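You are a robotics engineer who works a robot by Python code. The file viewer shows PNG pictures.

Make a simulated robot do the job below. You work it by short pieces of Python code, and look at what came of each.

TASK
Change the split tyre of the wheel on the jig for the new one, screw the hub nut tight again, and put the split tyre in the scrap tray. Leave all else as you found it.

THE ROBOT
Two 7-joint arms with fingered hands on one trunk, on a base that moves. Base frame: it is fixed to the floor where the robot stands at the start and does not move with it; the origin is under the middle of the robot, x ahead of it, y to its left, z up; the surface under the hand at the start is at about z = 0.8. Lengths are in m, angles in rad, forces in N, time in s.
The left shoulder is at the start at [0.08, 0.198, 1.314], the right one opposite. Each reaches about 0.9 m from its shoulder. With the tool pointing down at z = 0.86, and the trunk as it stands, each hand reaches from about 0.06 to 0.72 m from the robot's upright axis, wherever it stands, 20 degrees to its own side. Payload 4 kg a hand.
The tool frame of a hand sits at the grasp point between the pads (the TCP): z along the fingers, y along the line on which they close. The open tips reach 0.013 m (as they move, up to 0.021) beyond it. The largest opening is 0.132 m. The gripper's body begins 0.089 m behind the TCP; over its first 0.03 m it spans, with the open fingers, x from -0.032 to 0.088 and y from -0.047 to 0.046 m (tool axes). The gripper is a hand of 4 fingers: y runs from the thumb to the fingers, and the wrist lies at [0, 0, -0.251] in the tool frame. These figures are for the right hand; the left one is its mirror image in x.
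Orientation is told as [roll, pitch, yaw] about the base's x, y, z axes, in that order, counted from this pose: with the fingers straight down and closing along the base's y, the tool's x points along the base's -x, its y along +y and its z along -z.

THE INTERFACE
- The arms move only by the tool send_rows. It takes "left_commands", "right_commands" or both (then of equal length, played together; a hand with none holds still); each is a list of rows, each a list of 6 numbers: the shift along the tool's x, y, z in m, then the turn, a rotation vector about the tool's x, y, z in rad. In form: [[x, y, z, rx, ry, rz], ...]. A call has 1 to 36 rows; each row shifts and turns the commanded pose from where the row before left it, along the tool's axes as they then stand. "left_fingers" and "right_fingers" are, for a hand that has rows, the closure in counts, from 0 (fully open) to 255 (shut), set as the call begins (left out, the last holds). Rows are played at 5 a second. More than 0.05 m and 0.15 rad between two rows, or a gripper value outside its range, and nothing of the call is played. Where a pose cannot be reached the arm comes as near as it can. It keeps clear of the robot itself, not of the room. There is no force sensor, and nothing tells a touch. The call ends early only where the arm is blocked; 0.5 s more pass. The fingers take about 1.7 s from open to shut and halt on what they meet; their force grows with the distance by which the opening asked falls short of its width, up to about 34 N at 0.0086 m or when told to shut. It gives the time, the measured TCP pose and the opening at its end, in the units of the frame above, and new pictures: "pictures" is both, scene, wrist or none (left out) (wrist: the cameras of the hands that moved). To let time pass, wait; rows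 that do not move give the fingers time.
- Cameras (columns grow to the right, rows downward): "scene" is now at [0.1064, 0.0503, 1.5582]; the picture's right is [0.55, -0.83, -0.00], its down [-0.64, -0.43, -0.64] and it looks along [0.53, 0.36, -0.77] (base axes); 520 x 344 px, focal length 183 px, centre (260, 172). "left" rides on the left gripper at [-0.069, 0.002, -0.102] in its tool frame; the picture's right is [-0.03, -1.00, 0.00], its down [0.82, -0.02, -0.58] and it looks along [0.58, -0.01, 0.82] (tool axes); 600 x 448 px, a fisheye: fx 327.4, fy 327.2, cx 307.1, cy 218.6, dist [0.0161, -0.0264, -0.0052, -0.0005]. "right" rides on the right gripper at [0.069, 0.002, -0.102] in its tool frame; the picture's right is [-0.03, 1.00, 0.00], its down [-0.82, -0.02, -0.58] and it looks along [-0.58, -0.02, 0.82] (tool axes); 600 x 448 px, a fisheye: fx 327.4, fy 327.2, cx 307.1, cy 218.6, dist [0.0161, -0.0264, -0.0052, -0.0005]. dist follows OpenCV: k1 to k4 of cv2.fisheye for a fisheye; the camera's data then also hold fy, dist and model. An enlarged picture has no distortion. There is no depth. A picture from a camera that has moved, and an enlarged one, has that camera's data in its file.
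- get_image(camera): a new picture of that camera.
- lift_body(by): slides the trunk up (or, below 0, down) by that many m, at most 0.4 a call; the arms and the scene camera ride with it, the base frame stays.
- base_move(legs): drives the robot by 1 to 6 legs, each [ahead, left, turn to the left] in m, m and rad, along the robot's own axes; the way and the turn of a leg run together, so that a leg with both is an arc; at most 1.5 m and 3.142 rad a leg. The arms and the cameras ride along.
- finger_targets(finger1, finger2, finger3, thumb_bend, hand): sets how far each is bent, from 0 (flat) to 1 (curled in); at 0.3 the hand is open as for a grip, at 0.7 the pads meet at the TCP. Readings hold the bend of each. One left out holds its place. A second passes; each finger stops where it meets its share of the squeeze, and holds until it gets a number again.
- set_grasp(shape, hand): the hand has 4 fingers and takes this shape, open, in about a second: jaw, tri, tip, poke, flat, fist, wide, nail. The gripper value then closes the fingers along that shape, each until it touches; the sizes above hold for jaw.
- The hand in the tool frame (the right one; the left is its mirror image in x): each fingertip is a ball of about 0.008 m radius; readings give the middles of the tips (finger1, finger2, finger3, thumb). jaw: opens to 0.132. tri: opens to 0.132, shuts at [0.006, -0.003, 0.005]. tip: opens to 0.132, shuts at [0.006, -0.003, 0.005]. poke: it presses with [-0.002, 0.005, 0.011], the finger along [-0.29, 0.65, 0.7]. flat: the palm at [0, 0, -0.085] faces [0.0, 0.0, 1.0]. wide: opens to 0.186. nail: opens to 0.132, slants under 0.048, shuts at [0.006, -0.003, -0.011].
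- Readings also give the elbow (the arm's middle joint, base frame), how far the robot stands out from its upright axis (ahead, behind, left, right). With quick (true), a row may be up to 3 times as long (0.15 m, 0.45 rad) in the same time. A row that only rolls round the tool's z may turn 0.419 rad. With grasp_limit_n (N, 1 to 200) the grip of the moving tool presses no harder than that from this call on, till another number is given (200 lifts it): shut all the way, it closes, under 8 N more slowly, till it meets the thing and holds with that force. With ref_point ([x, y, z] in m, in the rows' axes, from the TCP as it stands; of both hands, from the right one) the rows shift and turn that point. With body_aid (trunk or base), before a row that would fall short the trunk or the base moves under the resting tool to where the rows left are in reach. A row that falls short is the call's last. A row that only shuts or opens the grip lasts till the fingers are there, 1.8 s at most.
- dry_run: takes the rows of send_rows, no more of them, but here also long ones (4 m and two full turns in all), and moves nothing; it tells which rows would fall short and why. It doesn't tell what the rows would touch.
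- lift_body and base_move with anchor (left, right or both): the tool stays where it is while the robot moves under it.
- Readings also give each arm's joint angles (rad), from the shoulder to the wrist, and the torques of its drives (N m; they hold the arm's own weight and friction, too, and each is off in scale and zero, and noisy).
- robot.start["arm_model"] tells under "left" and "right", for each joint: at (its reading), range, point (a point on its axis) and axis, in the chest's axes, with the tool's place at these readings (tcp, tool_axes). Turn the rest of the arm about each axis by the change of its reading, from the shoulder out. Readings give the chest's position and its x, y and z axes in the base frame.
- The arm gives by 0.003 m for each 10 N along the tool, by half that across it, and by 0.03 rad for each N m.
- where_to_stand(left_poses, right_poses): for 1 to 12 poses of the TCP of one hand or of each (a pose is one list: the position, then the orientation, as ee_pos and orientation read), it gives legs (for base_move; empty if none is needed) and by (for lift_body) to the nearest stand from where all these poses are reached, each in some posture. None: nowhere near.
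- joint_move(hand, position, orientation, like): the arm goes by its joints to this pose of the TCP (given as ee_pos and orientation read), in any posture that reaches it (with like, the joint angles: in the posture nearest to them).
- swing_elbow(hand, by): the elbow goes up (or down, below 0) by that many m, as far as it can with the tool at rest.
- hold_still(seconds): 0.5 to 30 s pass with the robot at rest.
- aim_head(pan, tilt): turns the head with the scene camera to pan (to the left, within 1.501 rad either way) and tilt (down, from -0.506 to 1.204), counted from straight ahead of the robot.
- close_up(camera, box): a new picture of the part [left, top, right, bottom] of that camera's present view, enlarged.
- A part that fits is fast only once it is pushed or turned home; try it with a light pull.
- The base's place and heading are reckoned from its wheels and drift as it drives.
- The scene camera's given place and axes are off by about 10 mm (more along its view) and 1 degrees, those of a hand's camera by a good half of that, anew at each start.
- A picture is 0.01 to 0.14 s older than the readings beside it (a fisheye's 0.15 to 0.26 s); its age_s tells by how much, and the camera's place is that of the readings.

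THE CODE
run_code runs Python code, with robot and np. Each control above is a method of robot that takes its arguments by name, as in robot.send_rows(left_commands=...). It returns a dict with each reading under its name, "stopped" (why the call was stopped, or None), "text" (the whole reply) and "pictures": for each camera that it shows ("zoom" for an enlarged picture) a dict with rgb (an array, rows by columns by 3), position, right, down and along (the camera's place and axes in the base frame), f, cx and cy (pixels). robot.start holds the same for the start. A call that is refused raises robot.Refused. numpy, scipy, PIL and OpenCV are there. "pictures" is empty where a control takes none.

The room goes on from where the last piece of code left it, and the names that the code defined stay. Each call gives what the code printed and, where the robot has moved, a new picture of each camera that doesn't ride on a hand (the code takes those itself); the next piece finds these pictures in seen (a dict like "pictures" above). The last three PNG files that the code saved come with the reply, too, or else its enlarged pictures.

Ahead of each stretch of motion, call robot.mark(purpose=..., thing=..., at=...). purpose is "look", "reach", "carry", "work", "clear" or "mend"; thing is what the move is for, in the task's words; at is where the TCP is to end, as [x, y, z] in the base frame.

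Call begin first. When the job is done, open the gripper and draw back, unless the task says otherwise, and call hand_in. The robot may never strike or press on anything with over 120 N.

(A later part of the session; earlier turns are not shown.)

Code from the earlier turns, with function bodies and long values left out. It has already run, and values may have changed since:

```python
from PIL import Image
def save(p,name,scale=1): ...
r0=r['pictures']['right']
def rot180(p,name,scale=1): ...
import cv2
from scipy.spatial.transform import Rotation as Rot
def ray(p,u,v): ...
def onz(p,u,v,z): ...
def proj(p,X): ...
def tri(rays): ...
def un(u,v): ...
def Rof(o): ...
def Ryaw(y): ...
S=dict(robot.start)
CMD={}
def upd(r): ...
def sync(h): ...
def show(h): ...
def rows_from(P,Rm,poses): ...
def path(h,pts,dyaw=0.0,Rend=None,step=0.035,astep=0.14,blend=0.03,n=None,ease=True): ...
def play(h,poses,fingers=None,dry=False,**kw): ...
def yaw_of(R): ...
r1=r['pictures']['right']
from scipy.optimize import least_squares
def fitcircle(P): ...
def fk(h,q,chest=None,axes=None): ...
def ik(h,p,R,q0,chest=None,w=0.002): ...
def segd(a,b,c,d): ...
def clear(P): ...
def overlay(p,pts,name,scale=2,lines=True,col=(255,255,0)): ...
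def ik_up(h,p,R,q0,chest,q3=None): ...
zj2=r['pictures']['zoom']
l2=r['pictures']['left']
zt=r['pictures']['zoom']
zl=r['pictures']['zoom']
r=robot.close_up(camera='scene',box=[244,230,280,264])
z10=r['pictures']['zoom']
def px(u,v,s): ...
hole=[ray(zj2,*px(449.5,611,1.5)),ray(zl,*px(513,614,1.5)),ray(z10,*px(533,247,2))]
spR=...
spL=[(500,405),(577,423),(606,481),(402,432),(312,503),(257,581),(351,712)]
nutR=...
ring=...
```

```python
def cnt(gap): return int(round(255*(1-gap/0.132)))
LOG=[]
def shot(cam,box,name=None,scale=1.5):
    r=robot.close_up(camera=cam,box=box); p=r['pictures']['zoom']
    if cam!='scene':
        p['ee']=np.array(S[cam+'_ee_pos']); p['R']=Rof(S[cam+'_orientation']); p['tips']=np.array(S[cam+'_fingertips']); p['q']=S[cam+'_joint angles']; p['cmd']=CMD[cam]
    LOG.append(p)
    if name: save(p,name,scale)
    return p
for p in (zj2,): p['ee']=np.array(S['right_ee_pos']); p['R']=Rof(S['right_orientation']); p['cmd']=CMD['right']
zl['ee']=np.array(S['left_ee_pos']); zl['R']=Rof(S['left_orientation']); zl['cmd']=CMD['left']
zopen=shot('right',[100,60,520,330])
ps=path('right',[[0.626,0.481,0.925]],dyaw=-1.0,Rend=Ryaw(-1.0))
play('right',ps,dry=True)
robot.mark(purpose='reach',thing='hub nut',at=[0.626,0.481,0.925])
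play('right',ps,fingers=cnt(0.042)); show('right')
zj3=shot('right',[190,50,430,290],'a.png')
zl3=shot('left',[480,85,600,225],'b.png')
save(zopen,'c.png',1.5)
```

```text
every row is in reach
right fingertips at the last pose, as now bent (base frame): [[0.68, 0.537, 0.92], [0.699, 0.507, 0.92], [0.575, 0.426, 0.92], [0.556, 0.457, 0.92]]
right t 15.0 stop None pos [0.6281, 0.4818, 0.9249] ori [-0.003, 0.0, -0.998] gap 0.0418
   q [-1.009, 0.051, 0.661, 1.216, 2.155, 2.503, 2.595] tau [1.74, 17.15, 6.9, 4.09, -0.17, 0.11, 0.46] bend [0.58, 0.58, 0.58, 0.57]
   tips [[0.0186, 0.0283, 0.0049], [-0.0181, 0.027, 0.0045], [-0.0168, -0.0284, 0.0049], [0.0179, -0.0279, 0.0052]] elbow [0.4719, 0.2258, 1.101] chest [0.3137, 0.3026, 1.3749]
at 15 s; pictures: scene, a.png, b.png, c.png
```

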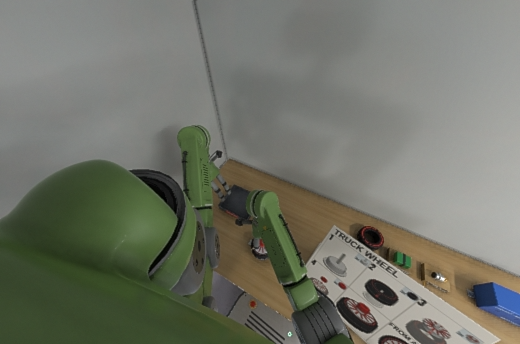

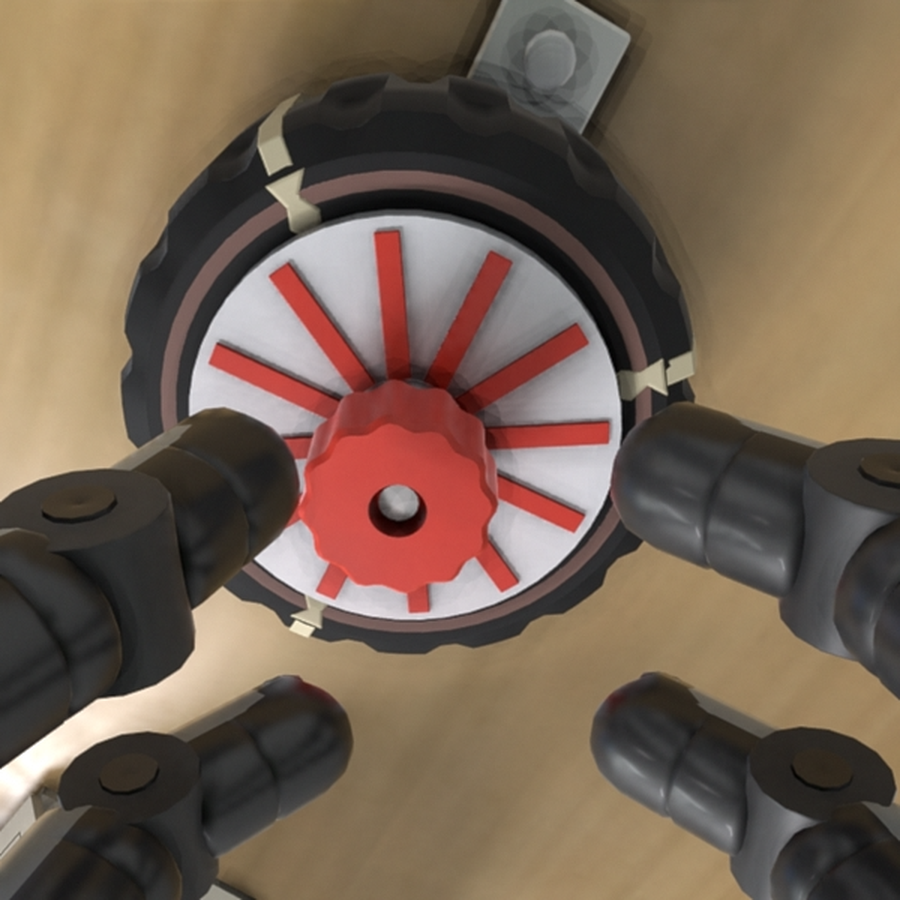

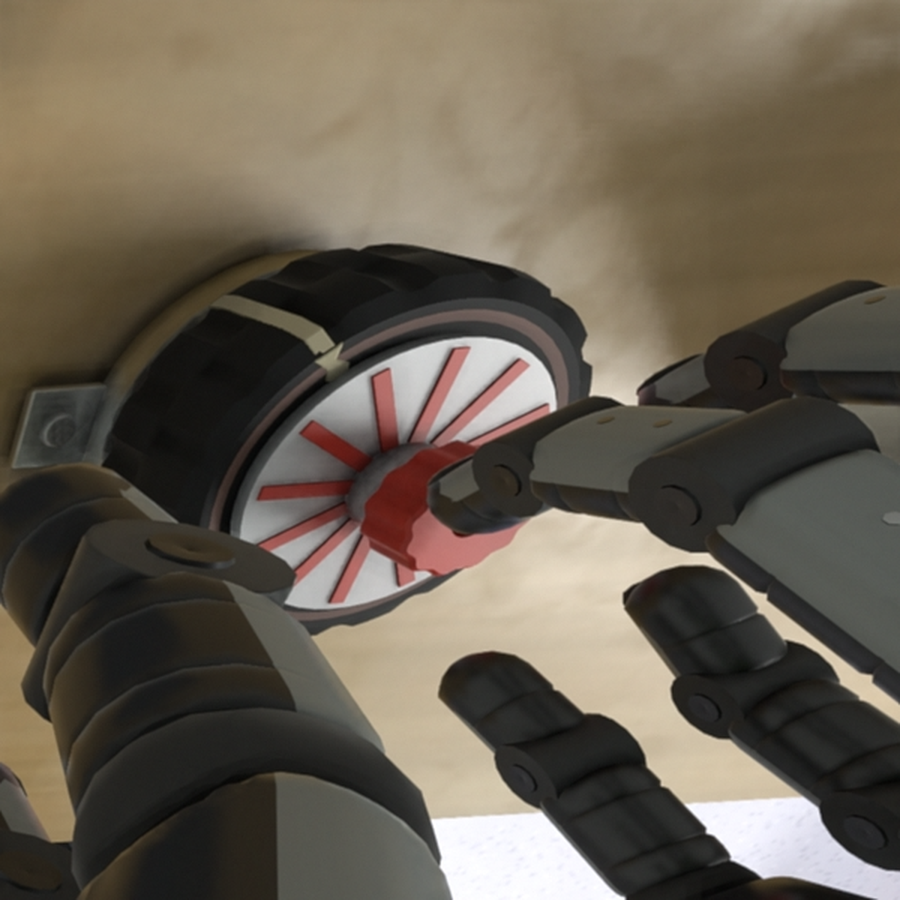

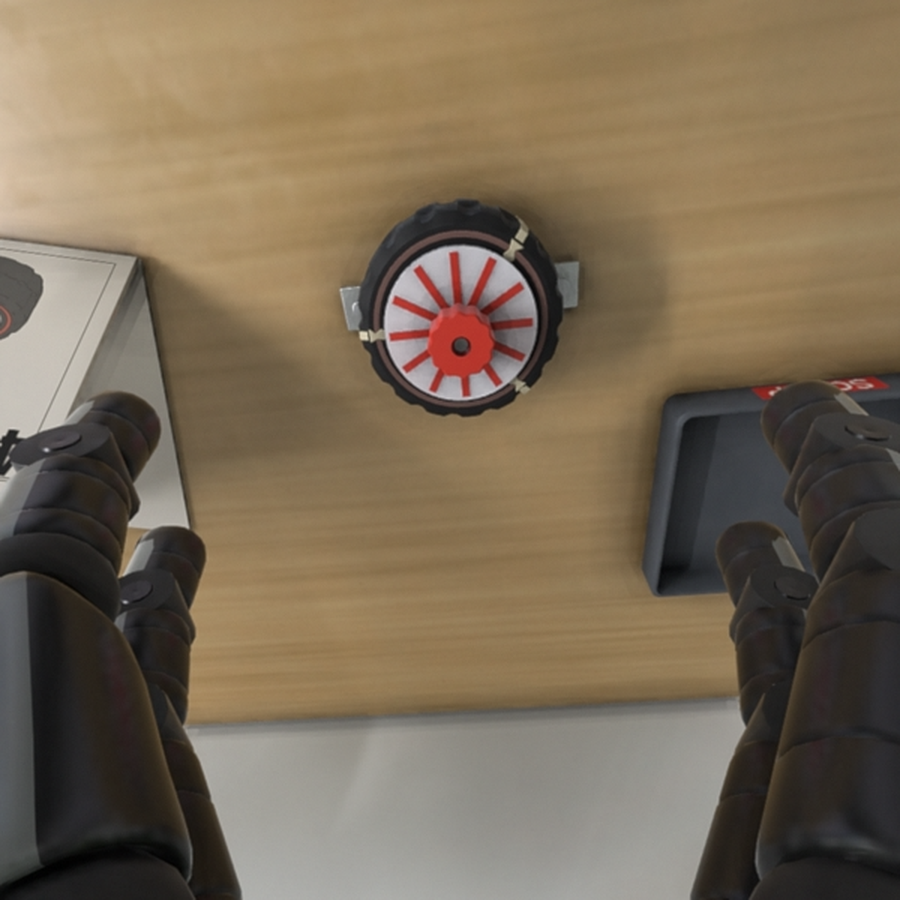

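```python
def sphere_outline(p,c,rad,n=40):
    o=np.array(p['position']); d=c-o; L=np.linalg.norm(d); d=d/L
    a=np.cross(d,[0.3,0.5,0.8]);a/=np.linalg.norm(a);b=np.cross(d,a)
    k=np.sqrt(1-(rad/L)**2); t=np.linspace(0,2*np.pi,n)
    return o+d*L*k*k+rad*k*(np.cos(t)[:,None]*a+np.sin(t)[:,None]*b)
def circ(c,rad,n=40):
    t=np.linspace(0,2*np.pi,n); return np.array(c)+rad*np.c_[np.cos(t),np.sin(t),0*t]
def ov(p,curves,name,scale=1.5,gain=1.0,col=(0,255,255)):
    im=cv2.resize(np.asarray(p['rgb']).astype(np.uint8),None,fx=scale,fy=scale,interpolation=cv2.INTER_CUBIC)
    im=(255*(im/255.)**(1/gain)).astype(np.uint8)
    for g in curves:
        uv=((proj(p,g)+0.5)*scale-0.5)
        cv2.polylines(im,[np.round(uv*16).astype(np.int32)],False,col,1,cv2.LINE_AA,4)
    Image.fromarray(im).save(name)
CAMP={'right':np.array([0.069,0.002,-0.102]),'left':np.array([-0.069,0.002,-0.102])}
for p in (zj2,zj3,zopen,r0,r1):
    if 'R' in p:
        Rc=np.array([p['right'],p['down'],p['along']]).T
        print(p['R'].T@(p['position']-p['ee']),(p['R'].T@Rc).ravel())
        print('  cmd',p['cmd'][1].T@(p['position']-p['cmd'][0]))
tipsn=np.array([[0.018,0.0279,0.005],[-0.018,0.0279,0.005],[-0.018,-0.0279,0.005],[0.018,-0.0279,0.005]])
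e=zj3['position']-zj3['R']@CAMP['right']
ov(zj3,[sphere_outline(zj3,e+zj3['R']@t,0.008) for t in tipsn],'a.png',gain=1.6)
tipso=np.array([[0.018,0.074,0.005],[-0.018,0.074,0.005],[-0.018,-0.074,0.005],[0.018,-0.074,0.005]])
e=zopen['position']-zopen['R']@CAMP['right']
ov(zopen,[sphere_outline(zopen,e+zopen['R']@t,0.008) for t in tipso],'b.png',gain=1.6)
```

```text
[ 0.0679  0.0035 -0.1023] [-0.0238 -0.8153 -0.5786  0.9997 -0.0202 -0.0126 -0.0015 -0.5787  0.8155]
  cmd [ 0.0679  0.0035 -0.1023]
[ 0.0694  0.0032 -0.1031] [-0.0251 -0.8169 -0.5762  0.9997 -0.0209 -0.0139 -0.0007 -0.5764  0.8171]
  cmd [ 0.0689  0.0055 -0.103 ]
[ 0.0679  0.0035 -0.1023] [-0.0238 -0.8153 -0.5786  0.9997 -0.0202 -0.0126 -0.0015 -0.5787  0.8155]
  cmd [ 0.0679  0.0035 -0.1023]
at 15 s; pictures: a.png, b.png
```

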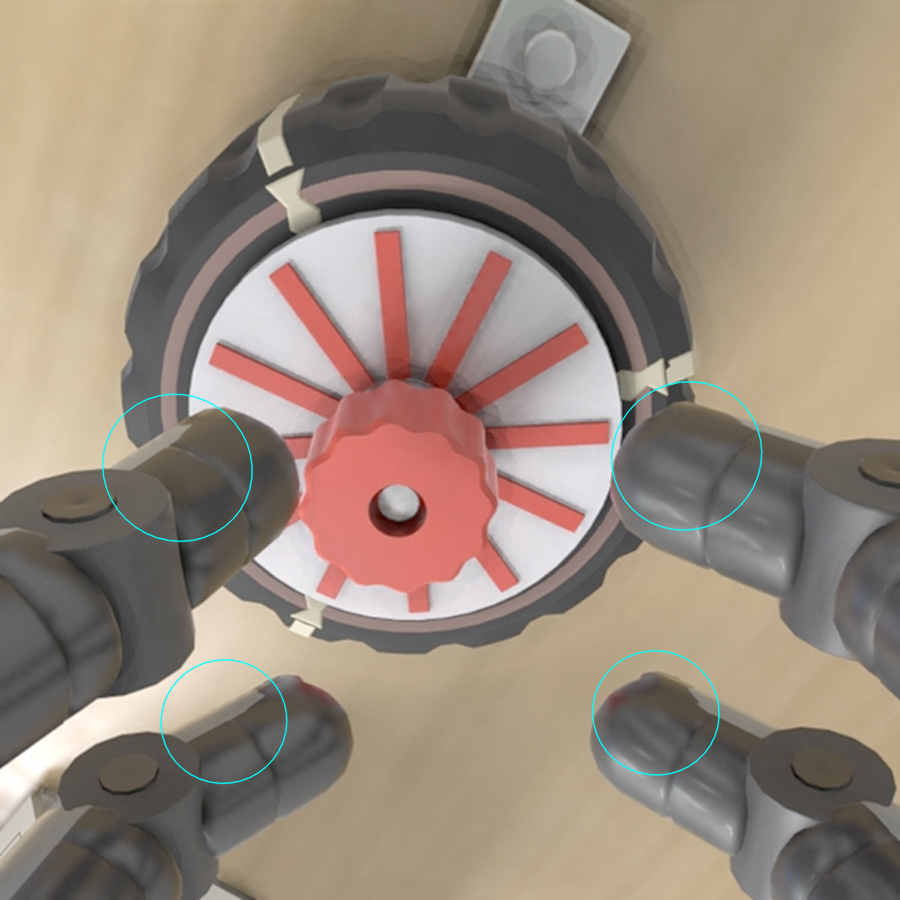

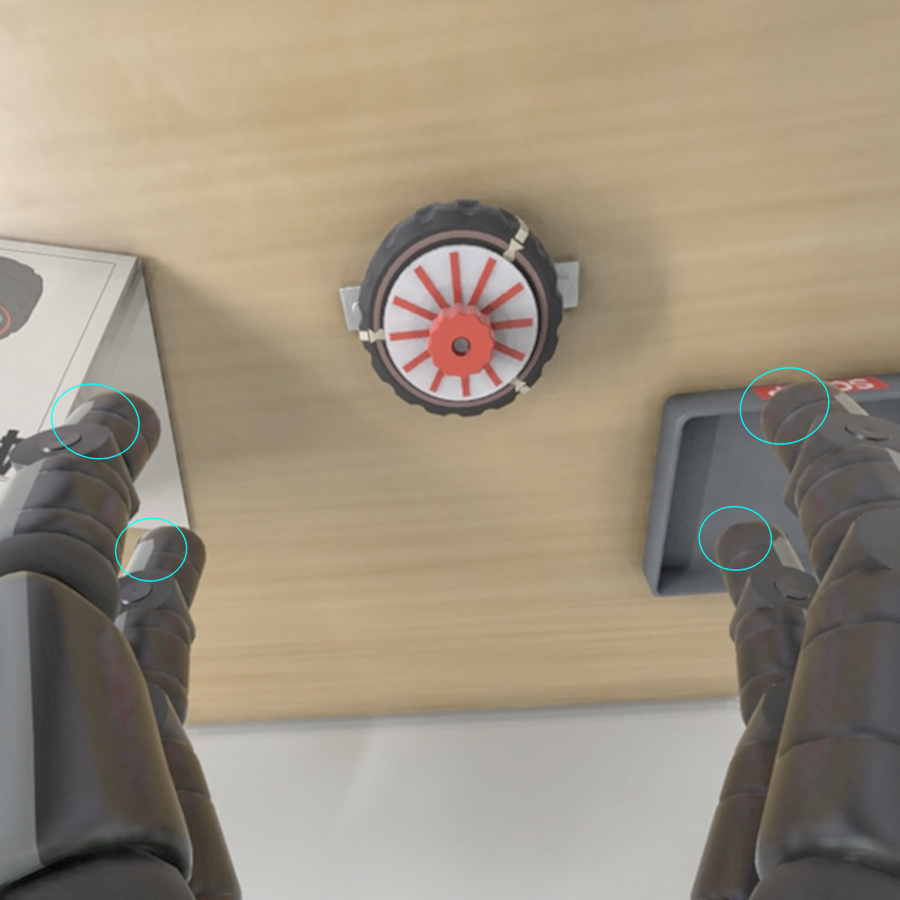

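```python
def nomR(h):
    s=1 if h=='right' else -1
    Rn=np.array([[-0.0255,-0.8171,-0.576],[0.9997,-0.0203,-0.0155],[0.001,-0.5762,0.8174]]) if h=='right' else None
    return Rn
# nominal mounts from the pictures' own data
Rn={'right':Rot.from_matrix([p['R'].T@np.array([p['right'],p['down'],p['along']]).T for p in (zj2,zj3)]).mean().as_matrix(),
    'left':zl['R'].T@np.array([zl['right'],zl['down'],zl['along']]).T}
def handpose(p,h='right'):
    Rc=np.array([p['right'],p['down'],p['along']]).T
    R1=Rot.from_matrix(Rc@Rn[h].T); R=Rot.from_matrix([R1.as_matrix(),p['R']]).mean().as_matrix()
    return 0.5*(p['ee']+p['position']-R@CAMP[h]),R
def camview(p,mount,h='right',dp=np.zeros(6),pose=None):
    e,R=handpose(p,h) if pose is None else pose
    e=e+dp[:3]; R=Rot.from_rotvec(dp[3:]).as_matrix()@R
    Rc=R@Rot.from_rotvec(mount[3:]).as_matrix()@Rn[h]
    q=dict(p); q.update(position=e+R@(CAMP[h]+mount[:3]),right=Rc[:,0],down=Rc[:,1],along=Rc[:,2],e=e,Rt=R); return q
# spoke index k: angle = ph + k*30deg ; k=0 points to -x (toward the robot), k grows toward +y
def spoke(w,k): a=w[4]+np.pi-k*np.pi/6; return np.array([w[0]+w[3]*np.cos(a),w[1]+w[3]*np.sin(a),w[2]])
OBS=[(zj2,1.5,{k:uv for k,uv in enumerate(spR)},(449.5,611)),
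     (zj3,1.5,{2:(387,231),3:(501,255),4:(583,333),5:(609,432),6:(580,523),7:(509,588),8:(420,612),9:(326,596),0:(213,352),1:(280,268)},(397.5,510))]
TIPO=[((785+22,406+14),0),((735+18,538+14),1),((151+19,550+9),2),((96+21,421+9),3)]
def resid(x):
    m=x[:6]; w=x[6:12]; out=[m[:3]/0.004,m[3:]/0.008]
    for i,(p,s,sp,hole) in enumerate(OBS):
        dp=x[12+6*i:18+6*i]; out+=[dp[:3]/0.0006,dp[3:]/0.0015]
        v=camview(p,m,dp=dp)
        for k,uv in sp.items(): out.append((proj(v,spoke(w,k))[0]-px(*uv,s))/1.0)
        if hole: out.append((proj(v,[w[0],w[1],w[5]])[0]-px(*hole,s))/1.0)
    v=camview(zopen,m)
    for uv,k in TIPO: out.append((proj(v,v['e']+v['Rt']@tipso[k])[0]-px(*uv,1.5))/2.5)
    return np.concatenate(out)
x0=np.r_[np.zeros(6),0.626,0.48,0.86,0.034,0.1,0.887,np.zeros(6*len(OBS))]
sol=least_squares(resid,x0,x_scale=0.001); J=sol.jac; sd=np.sqrt(np.diag(np.linalg.inv(J.T@J)))
print(sol.cost,len(sol.fun)); print('mount',sol.x[:6],sd[:6]); print('wheel',sol.x[6:12],sd[6:12]); print(sol.x[12:])
MR=sol.x[:6]; WH=sol.x[6:12]
v=camview(zj3,MR,dp=sol.x[18:24]); print('hand',v['e'],'nut in tool',v['Rt'].T@(np.array([WH[0],WH[1],WH[5]])-v['e']), 'cmd',CMD['right'][0])
```

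```text
8.747540734272805 74
mount [ 0.0013 -0.0028  0.0015  0.0142  0.0052 -0.    ] [0.0007 0.0009 0.0007 0.0038 0.0045 0.0052]
wheel [0.6214 0.4729 0.8592 0.0343 0.0864 0.8839] [0.0007 0.0007 0.002  0.0003 0.0054 0.0017]
[ 0.0005 -0.0002  0.0001 -0.0003 -0.0004 -0.0005 -0.0005  0.0002 -0.0001
  0.0003  0.0005  0.0004]
hand [0.628  0.4825 0.9253] nut in tool [-0.0046 -0.0106  0.0415] cmd [0.626 0.481 0.925]
at 15 s; pictures: none, as the robot has not moved
```

```python
BIAS={'right':np.array([0.002,0.0015,0.0003])}
AX=WH[:2].copy()
def tgt(h,p): return np.array(p,float)-BIAS[h]
robot.mark(purpose='reach',thing='hub nut',at=[AX[0],AX[1],0.882])
ps=path('right',[tgt('right',[AX[0],AX[1],0.908]),tgt('right',[AX[0],AX[1],0.882])],step=0.012,blend=0.01)
play('right',ps); show('right')
zj4=shot('right',[190,70,430,310],'a.png')
zl4=shot('left',[480,85,600,225],'b.png')
v=camview(zj4,MR); print(v['e'])
ov(v,[circ([AX[0],AX[1],WH[5]],0.0145),circ([AX[0],AX[1],WH[2]],WH[3]),circ(v['e']+[0,0,WH[5]-v['e'][2]],0.0043)],'a.png')
```

```text
right t 16.6 stop None pos [0.6202, 0.471, 0.8826] ori [-0.003, 0.001, -0.997] gap 0.0426
   q [-1.012, 0.037, 0.539, 1.271, 2.271, 2.344, 2.712] tau [2.35, 14.94, 5.64, 4.75, -0.02, -0.01, 0.56] bend [0.57, 0.57, 0.57, 0.57]
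   tips [[0.0179, 0.0291, 0.005], [-0.0178, 0.0291, 0.0048], [-0.0177, -0.0295, 0.0059], [0.0172, -0.0292, 0.0049]] elbow [0.4594, 0.2153, 1.0859] chest [0.3136, 0.3027, 1.3749]
[0.6207 0.4716 0.8826]
at 17 s; pictures: scene, b.png, a.png
```

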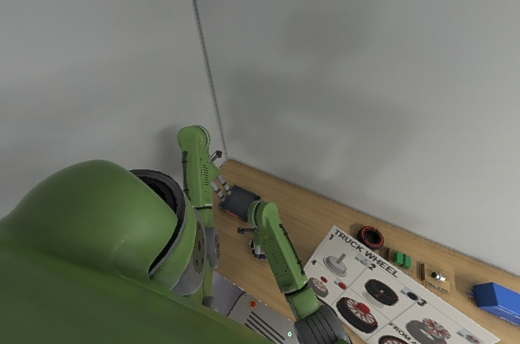

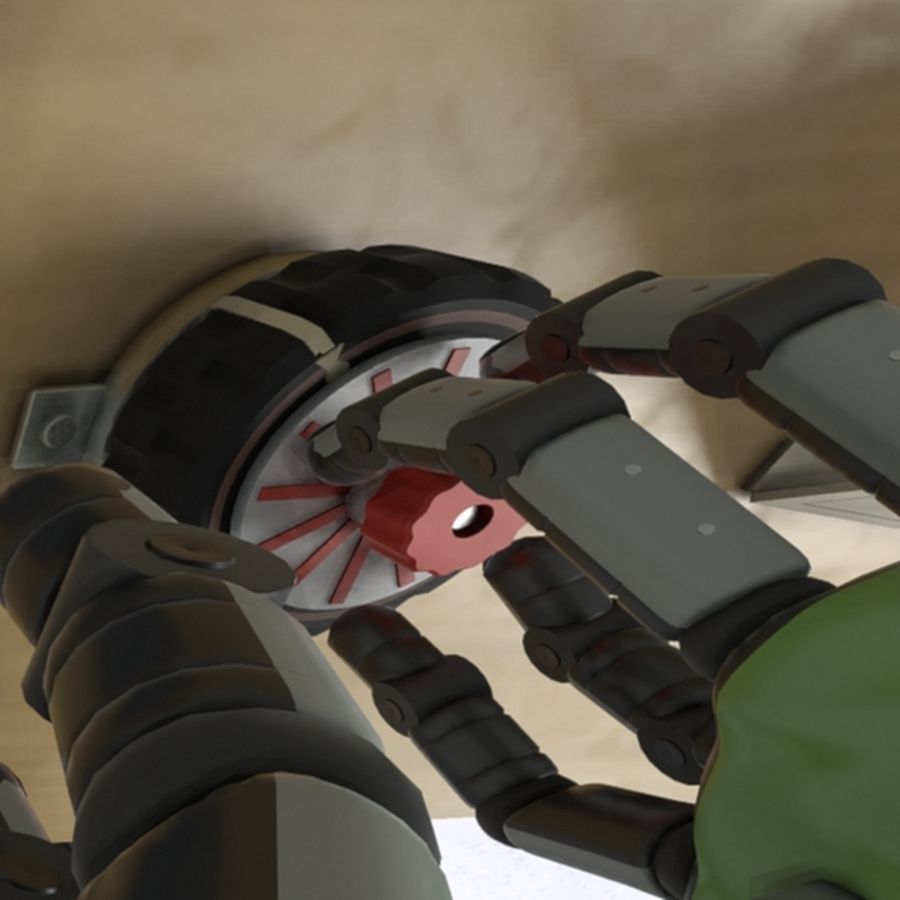

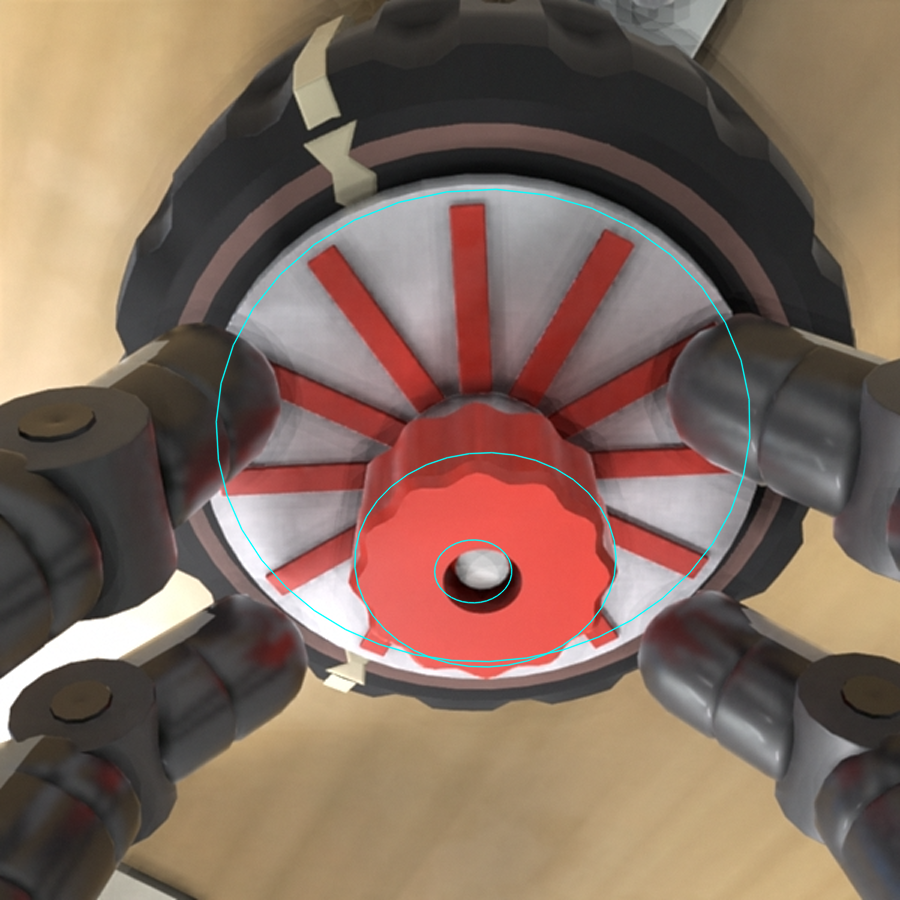

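```python
OBS.append((zj4,1.5,{2:(467,205),1:(321,254),3:(621,234),10:(277,585),6:(701,568),11:(223,481)},(482,581)))
TIPS2=[((743,387),[0.018,0.0292,0.005]),((701,653),[-0.018,0.0292,0.005]),((245,656),[-0.018,-0.0292,0.005]),((206,397),[0.018,-0.0292,0.005])]
def resid2(x):
    v=camview(zj4,x[:6])
    return np.concatenate([resid(x)]+[(proj(v,v['e']+v['Rt']@np.array(t))[0]-px(*uv,1.5))/3 for uv,t in TIPS2])
def solve():
    global MR,WH,sol
    x0=np.r_[MR,WH,np.zeros(6*len(OBS))]
    sol=least_squares(resid2,x0,x_scale=0.001); J=sol.jac; sd=np.sqrt(np.diag(np.linalg.inv(J.T@J)))
    print(sol.cost,len(sol.fun)); print('mount',sol.x[:6],sd[:6]); print('wheel',sol.x[6:12],sd[6:12]); print(sol.x[12:].reshape(-1,6))
    MR=sol.x[:6]; WH=sol.x[6:12]
solve()
v=camview(zj4,MR,dp=sol.x[24:30]); print('hand',v['e'],'nut in tool',v['Rt'].T@(np.array([WH[0],WH[1],WH[5]])-v['e']), 'cmd',CMD['right'][0]); print(sol.fun[-8:])
```

```text
18.681057714583595 102
mount [ 0.0012 -0.0025  0.0007  0.018   0.0044 -0.0003] [0.0005 0.0006 0.0005 0.0028 0.0036 0.0044]
wheel [0.6217 0.4721 0.8604 0.0343 0.0889 0.8852] [0.0005 0.0005 0.0012 0.0002 0.0046 0.0011]
[[ 0.0006 -0.0003  0.     -0.0003 -0.0004  0.0002]
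 [-0.0001 -0.0004  0.      0.0002  0.0004  0.0009]
 [-0.0005  0.0007 -0.0001 -0.0002  0.0003 -0.001 ]]
hand [0.6202 0.4723 0.8826] nut in tool [-0.001   0.0012 -0.0026] cmd [0.6194 0.4714 0.8817]
[ 0.449   1.049   1.0135 -0.0935 -0.3809  0.0314 -1.092   0.5548]
at 17 s; pictures: none, as the robot has not moved
```

```python
AX=WH[:2].copy()
robot.mark(purpose='reach',thing='hub nut',at=[AX[0],AX[1],0.8826])
P,Rm=CMD['right']; P2=P+np.array([0.0015,0.0,0])
play('right',[(P2,Rm)]*4,fingers=255); show('right')
BOX=[190,70,430,310]
zg=shot('right',BOX,'a.png'); print(camview(zg,MR)['e'])
```

```text
right t 17.9 stop None pos [0.6224, 0.4711, 0.8829] ori [-0.004, 0.0, -0.997] gap 0.0148
   q [-1.007, 0.042, 0.536, 1.265, 2.274, 2.34, 2.712] tau [1.44, 16.14, 6.56, 4.54, -0.16, 0.12, 0.43] bend [0.66, 0.66, 0.66, 0.65]
   tips [[0.019, 0.0139, 0.0049], [-0.0181, 0.0138, 0.0049], [-0.0176, -0.0135, 0.005], [0.0177, -0.0157, 0.0051]] elbow [0.4596, 0.2104, 1.0865] chest [0.3136, 0.3027, 1.3749]
[0.6225 0.471  0.8825]
at 18 s; pictures: scene, a.png
```

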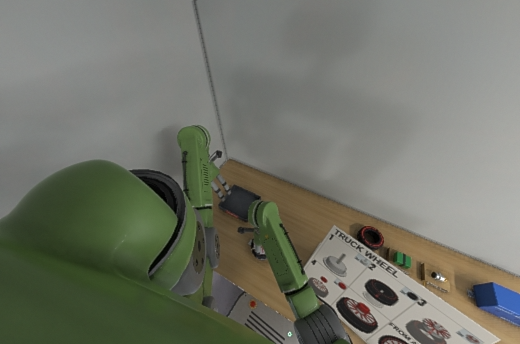

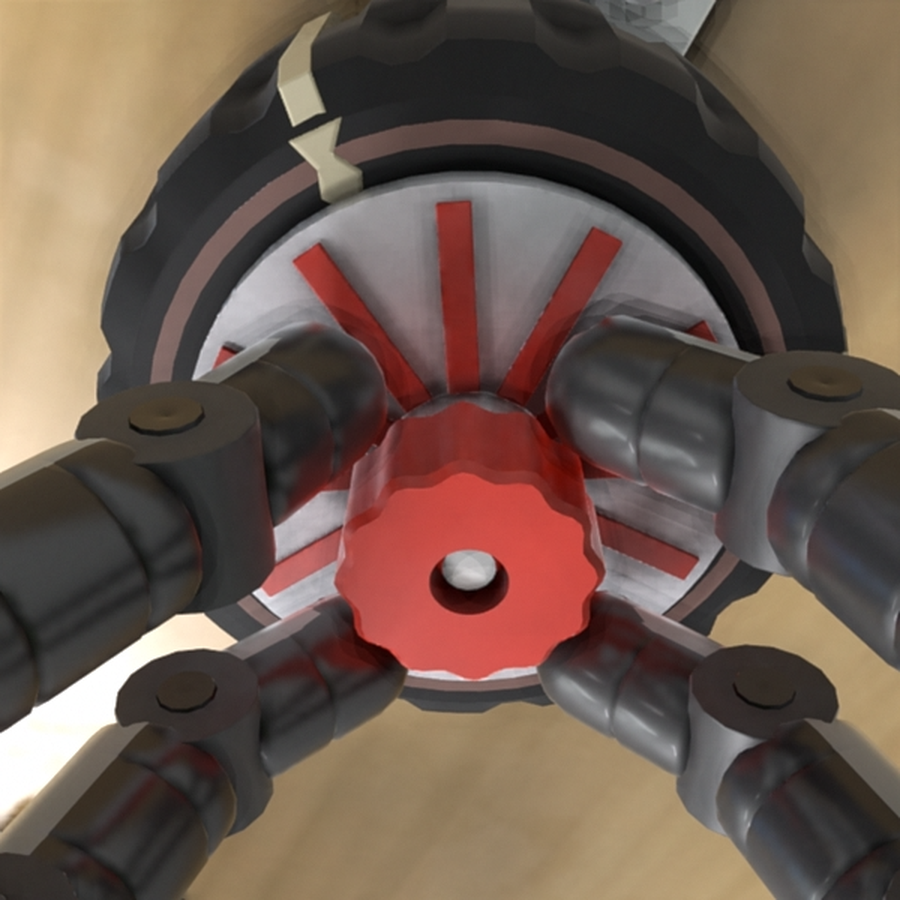

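```python
def Rz(a): return Rot.from_euler('z',a).as_matrix()
def twist(h,steps,dz=0.0):
    P,Rm=CMD[h]; tot=sum(steps); out=[]; a=0
    for s in steps:
        a+=s; out.append((P+np.array([0,0,dz*a/tot]),Rm@Rz(-a)))
    return out
robot.mark(purpose='work',thing='hub nut',at=[AX[0],AX[1],0.883])
play('right',twist('right',[0.06,0.12,0.2,0.28,0.3,0.3,0.2,0.11])); show('right')
zg2=shot('right',BOX,'a.png'); print(camview(zg2,MR)['e'])
```

```text
right t 19.9 stop None pos [0.6221, 0.4732, 0.8817] ori [0.004, 0.003, 0.57] gap 0.0001
   q [-1.007, -0.033, 0.702, 1.121, 2.342, 2.243, 1.211] tau [3.74, 16.46, 6.98, 4.99, -1.24, -0.3, 0.45] bend [0.71, 0.73, 0.72, 0.77]
   tips [[0.0179, 0.007, 0.0041], [-0.0181, 0.0013, 0.003], [-0.0183, -0.0044, 0.0025], [0.0206, 0.0024, -0.0001]] elbow [0.4597, 0.2109, 1.1032] chest [0.3132, 0.3039, 1.3794]
[0.6225 0.473  0.8815]
at 20 s; pictures: scene, a.png
```

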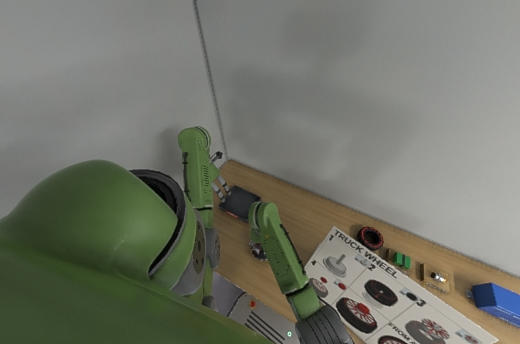

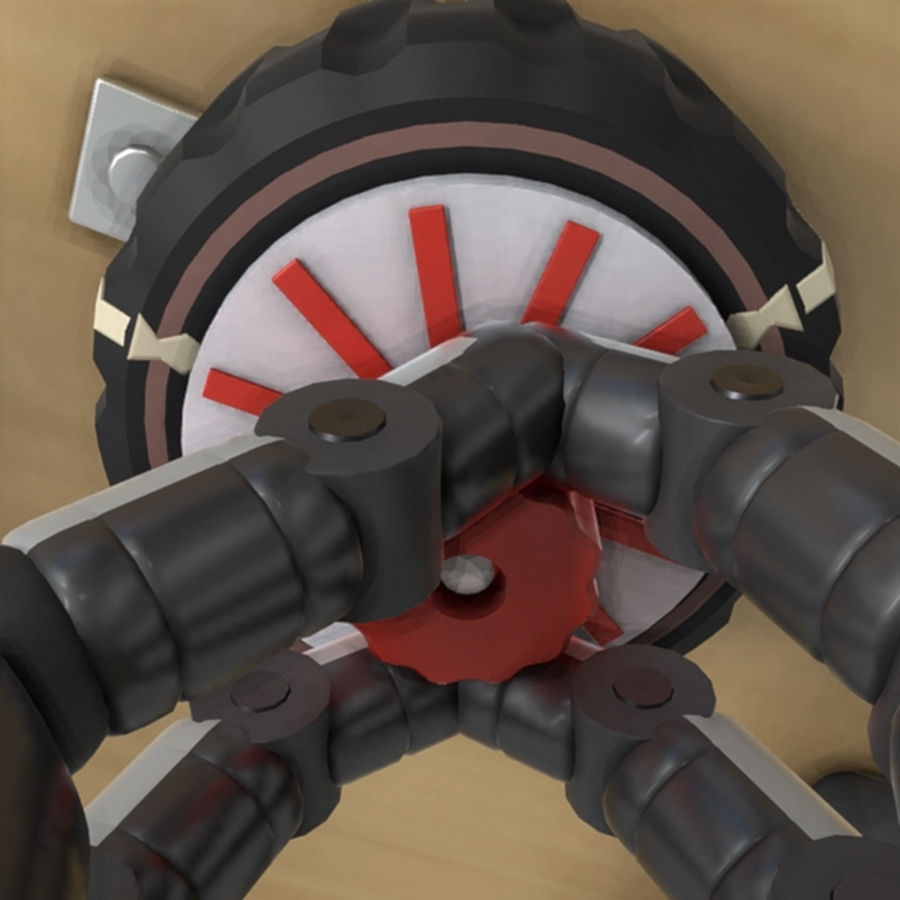

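```python
zh=shot('right',[275,185,355,265],'a.png')
c=np.asarray(zg['rgb']).astype(np.uint8); print(zg['f'],zg['cx'],zg['cy'],zh['f'],zh['cx'],zh['cy'])
def rewarp(src,dst):
    k=dst['f']/src['f']; M=np.array([[k,0,dst['cx']-k*src['cx']],[0,k,dst['cy']-k*src['cy']]])
    return cv2.warpAffine(np.asarray(src['rgb']).astype(np.uint8),M,dst['rgb'].shape[1::-1],flags=cv2.INTER_CUBIC)
Image.fromarray(rewarp(zg,zh)).resize((900,900),Image.LANCZOS).save('b.png')
zl5=shot('left',[520,120,590,190],'c.png')
```

```text
725.6 291.9 377.1 2238.2 244.8 254.8
at 20 s; pictures: a.png, b.png, c.png
```

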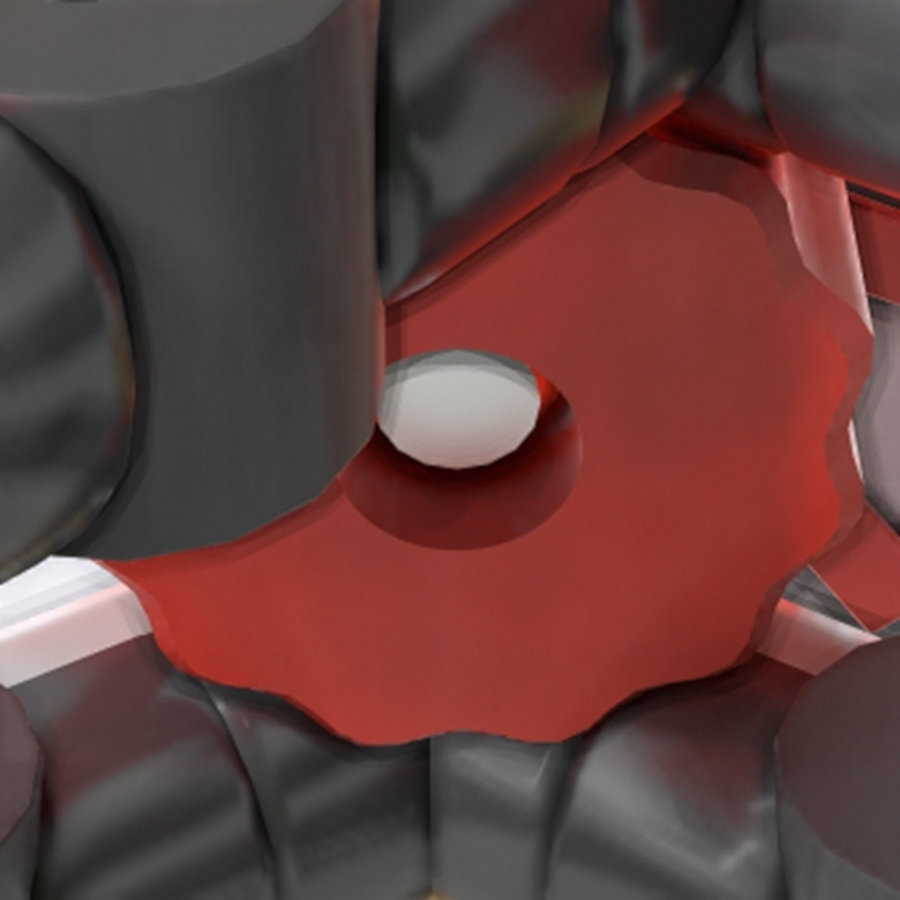

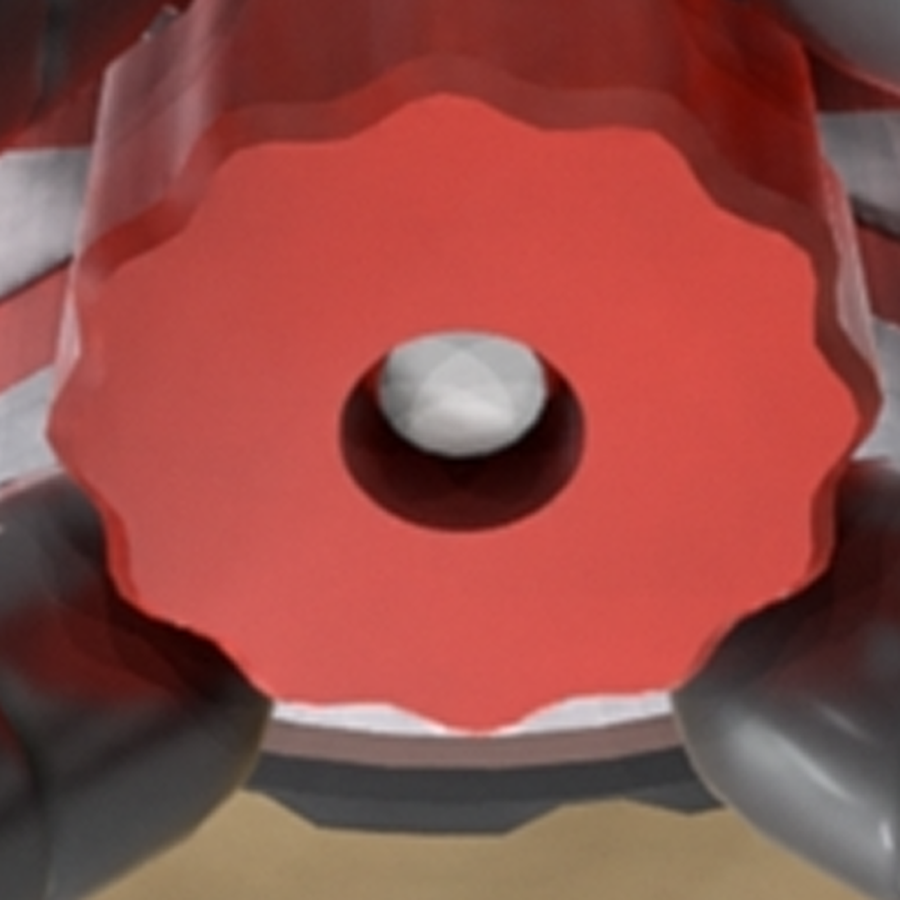

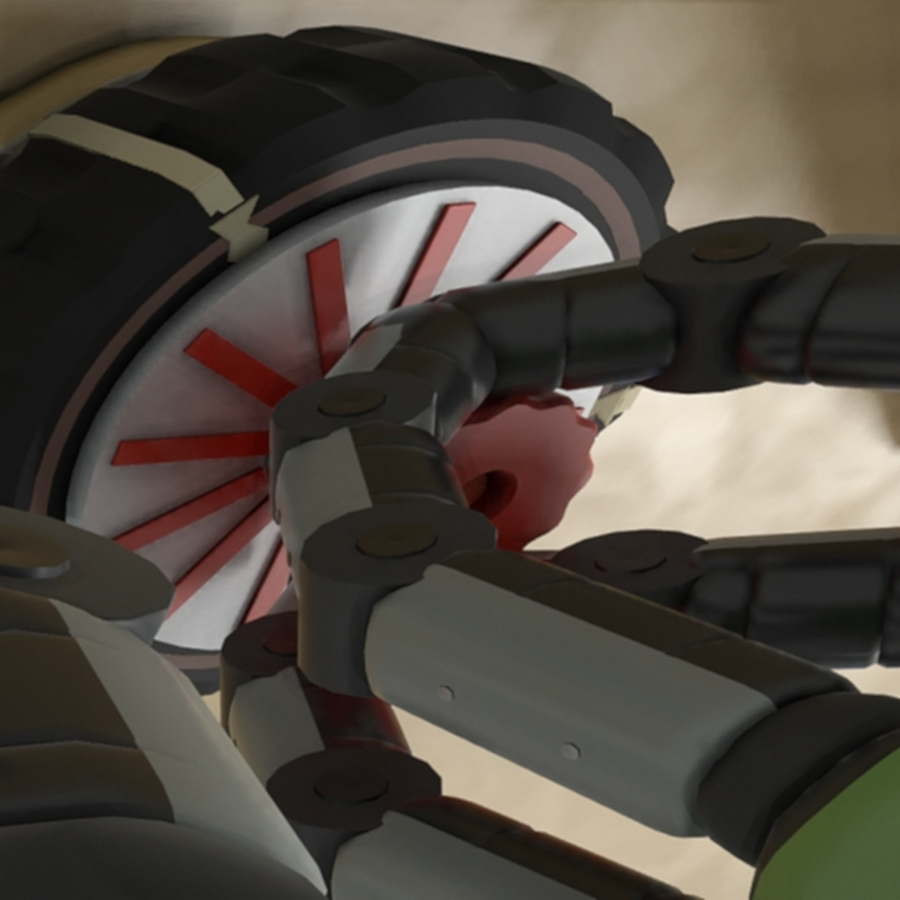

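```python
robot.mark(purpose='mend',thing='hub nut',at=[AX[0],AX[1],0.883])
r=upd(robot.set_grasp(shape='tri',hand='right')); show('right')
za1=shot('right',[60,60,560,400],'a.png')
zh2=shot('right',[275,185,355,265],'b.png')
```

```text
right t 20.8 stop None pos [0.6239, 0.4709, 0.8821] ori [0.003, 0.002, 0.567] gap 0.1226
   q [-1.007, -0.033, 0.703, 1.121, 2.339, 2.246, 1.21] tau [0.87, 16.1, 6.82, 4.15, -0.23, 0.05, 0.53] bend [0.33, 0.36, 0.35, 0.33]
   tips [[0.018, 0.0676, 0.0084], [-0.0178, 0.0621, 0.0092], [-0.0178, -0.0654, 0.0087], [0.0193, -0.0696, 0.0073]] elbow [0.4597, 0.2109, 1.1032] chest [0.3136, 0.3028, 1.3798]
at 21 s; pictures: scene, a.png, b.png
```

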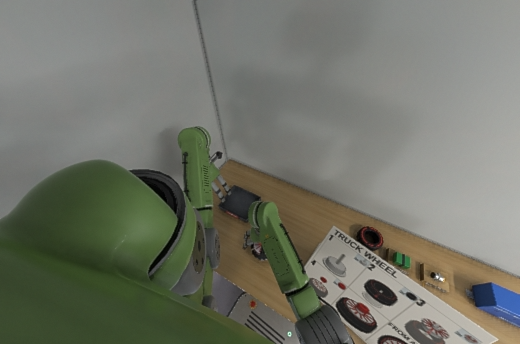

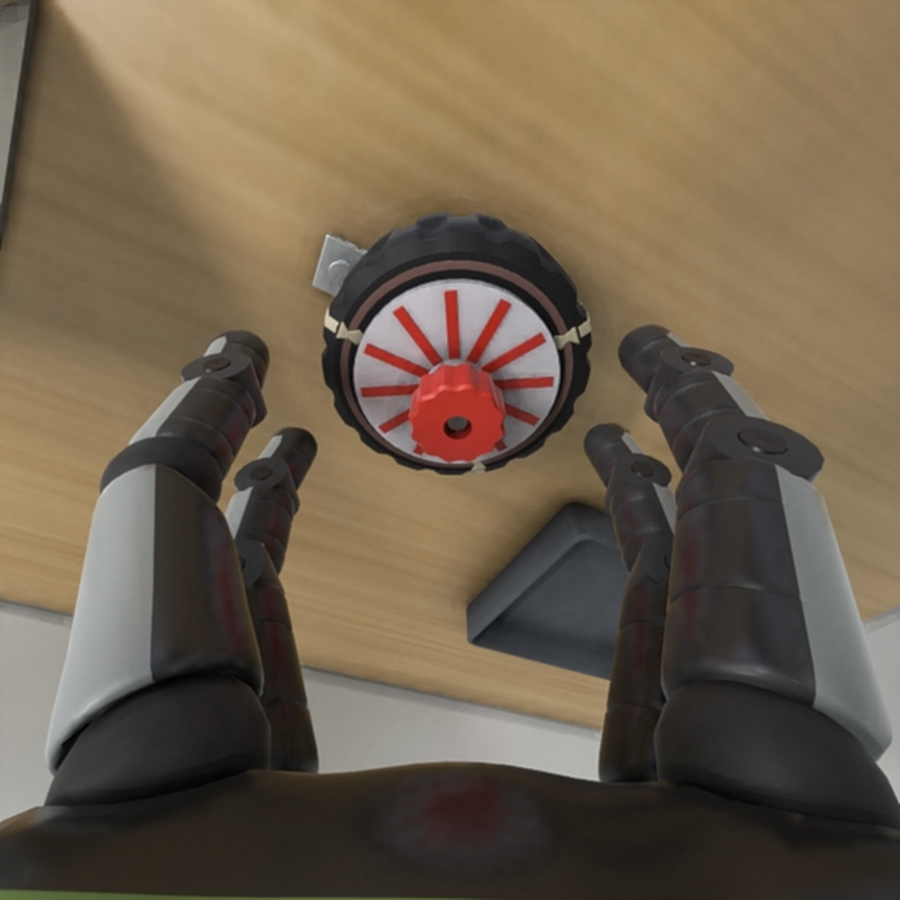

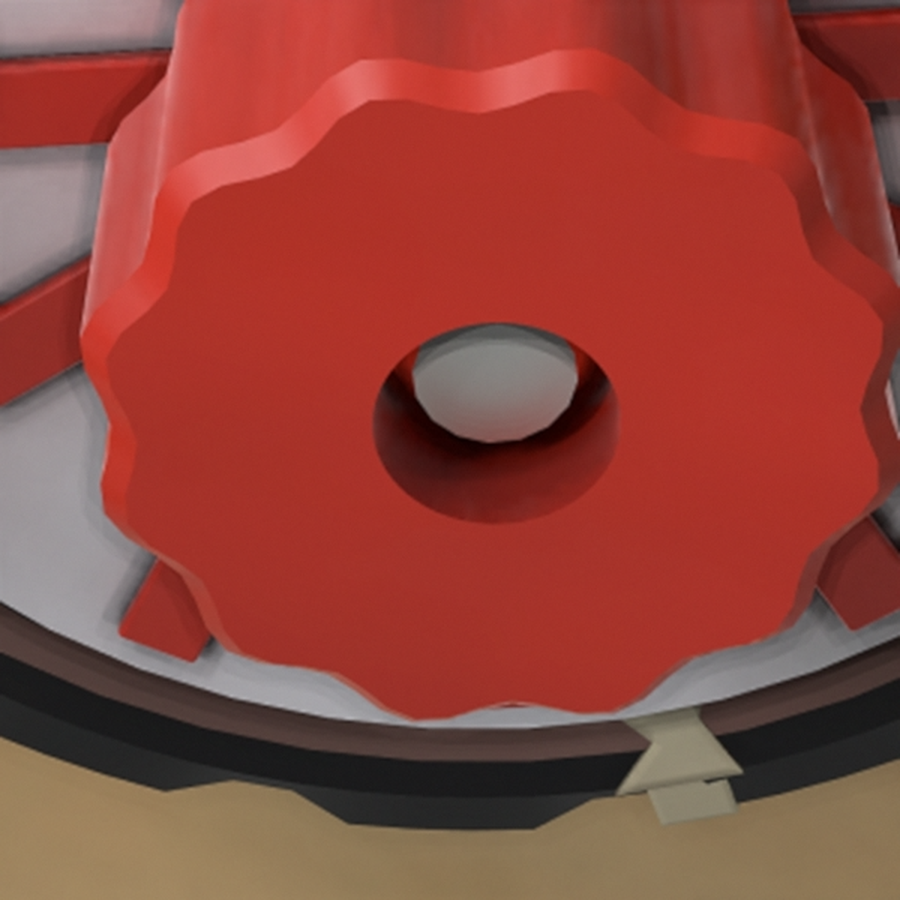

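```python
robot.mark(purpose='reach',thing='hub nut',at=[AX[0],AX[1],0.883])
play('right',twist('right',[-0.15,-0.3,-0.35,-0.35,-0.27,-0.15]),fingers=cnt(0.046)); show('right')
za2=shot('right',[130,70,490,370],'a.png')
```

```text
right t 23.0 stop None pos [0.6237, 0.4709, 0.8816] ori [0.004, -0.001, -0.998] gap 0.047
   q [-1.011, 0.058, 0.489, 1.293, 2.281, 2.323, 2.726] tau [1.25, 15.36, 5.82, 4.45, -0.2, -0.12, 0.47] bend [0.58, 0.58, 0.58, 0.54]
   tips [[0.0173, 0.0277, 0.0052], [-0.0185, 0.028, 0.0048], [-0.0176, -0.0281, 0.0053], [0.0184, -0.0348, 0.0042]] elbow [0.4624, 0.2134, 1.0855] chest [0.3132, 0.3032, 1.3798]
at 23 s; pictures: scene, a.png
```

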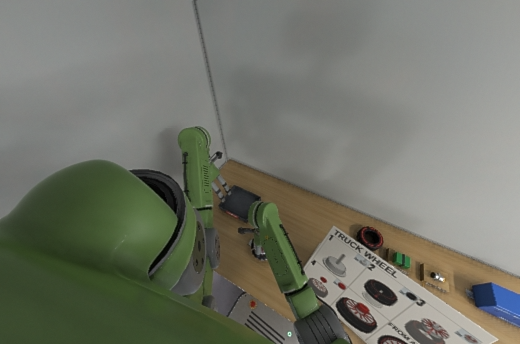

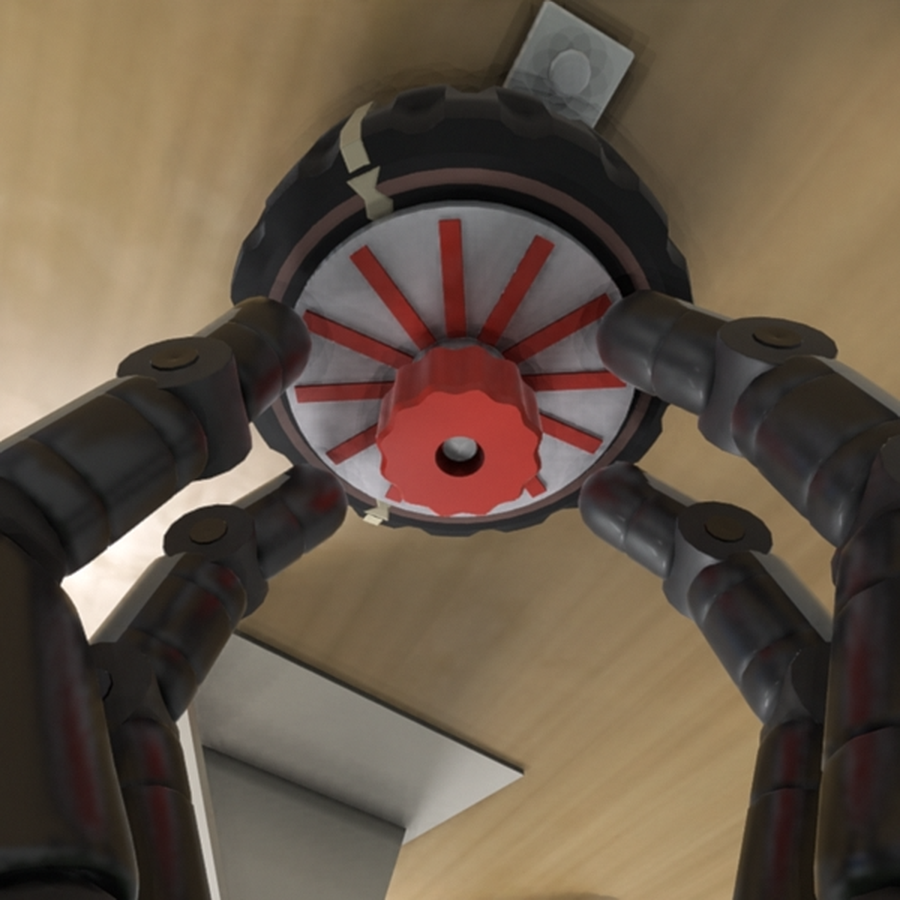

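```python
r=robot.get_image(camera='right'); print({k:v for k,v in r.items() if k not in('pictures',)})
za3=shot('right',BOX,'a.png')
v=camview(za3,MR); print(v['e'])
ov(v,[sphere_outline(v,v['e']+v['Rt']@np.array(t),0.008) for t in S['right_fingertips']]+[circ(v['e']+[0,0,WH[5]+0.0004-v['e'][2]],0.0043)],'a.png')
```

```text
{'stopped': None, 'text': 'taken', 'taken': ''}
[0.6233 0.4723 0.8818]
at 23 s; pictures: a.png
```

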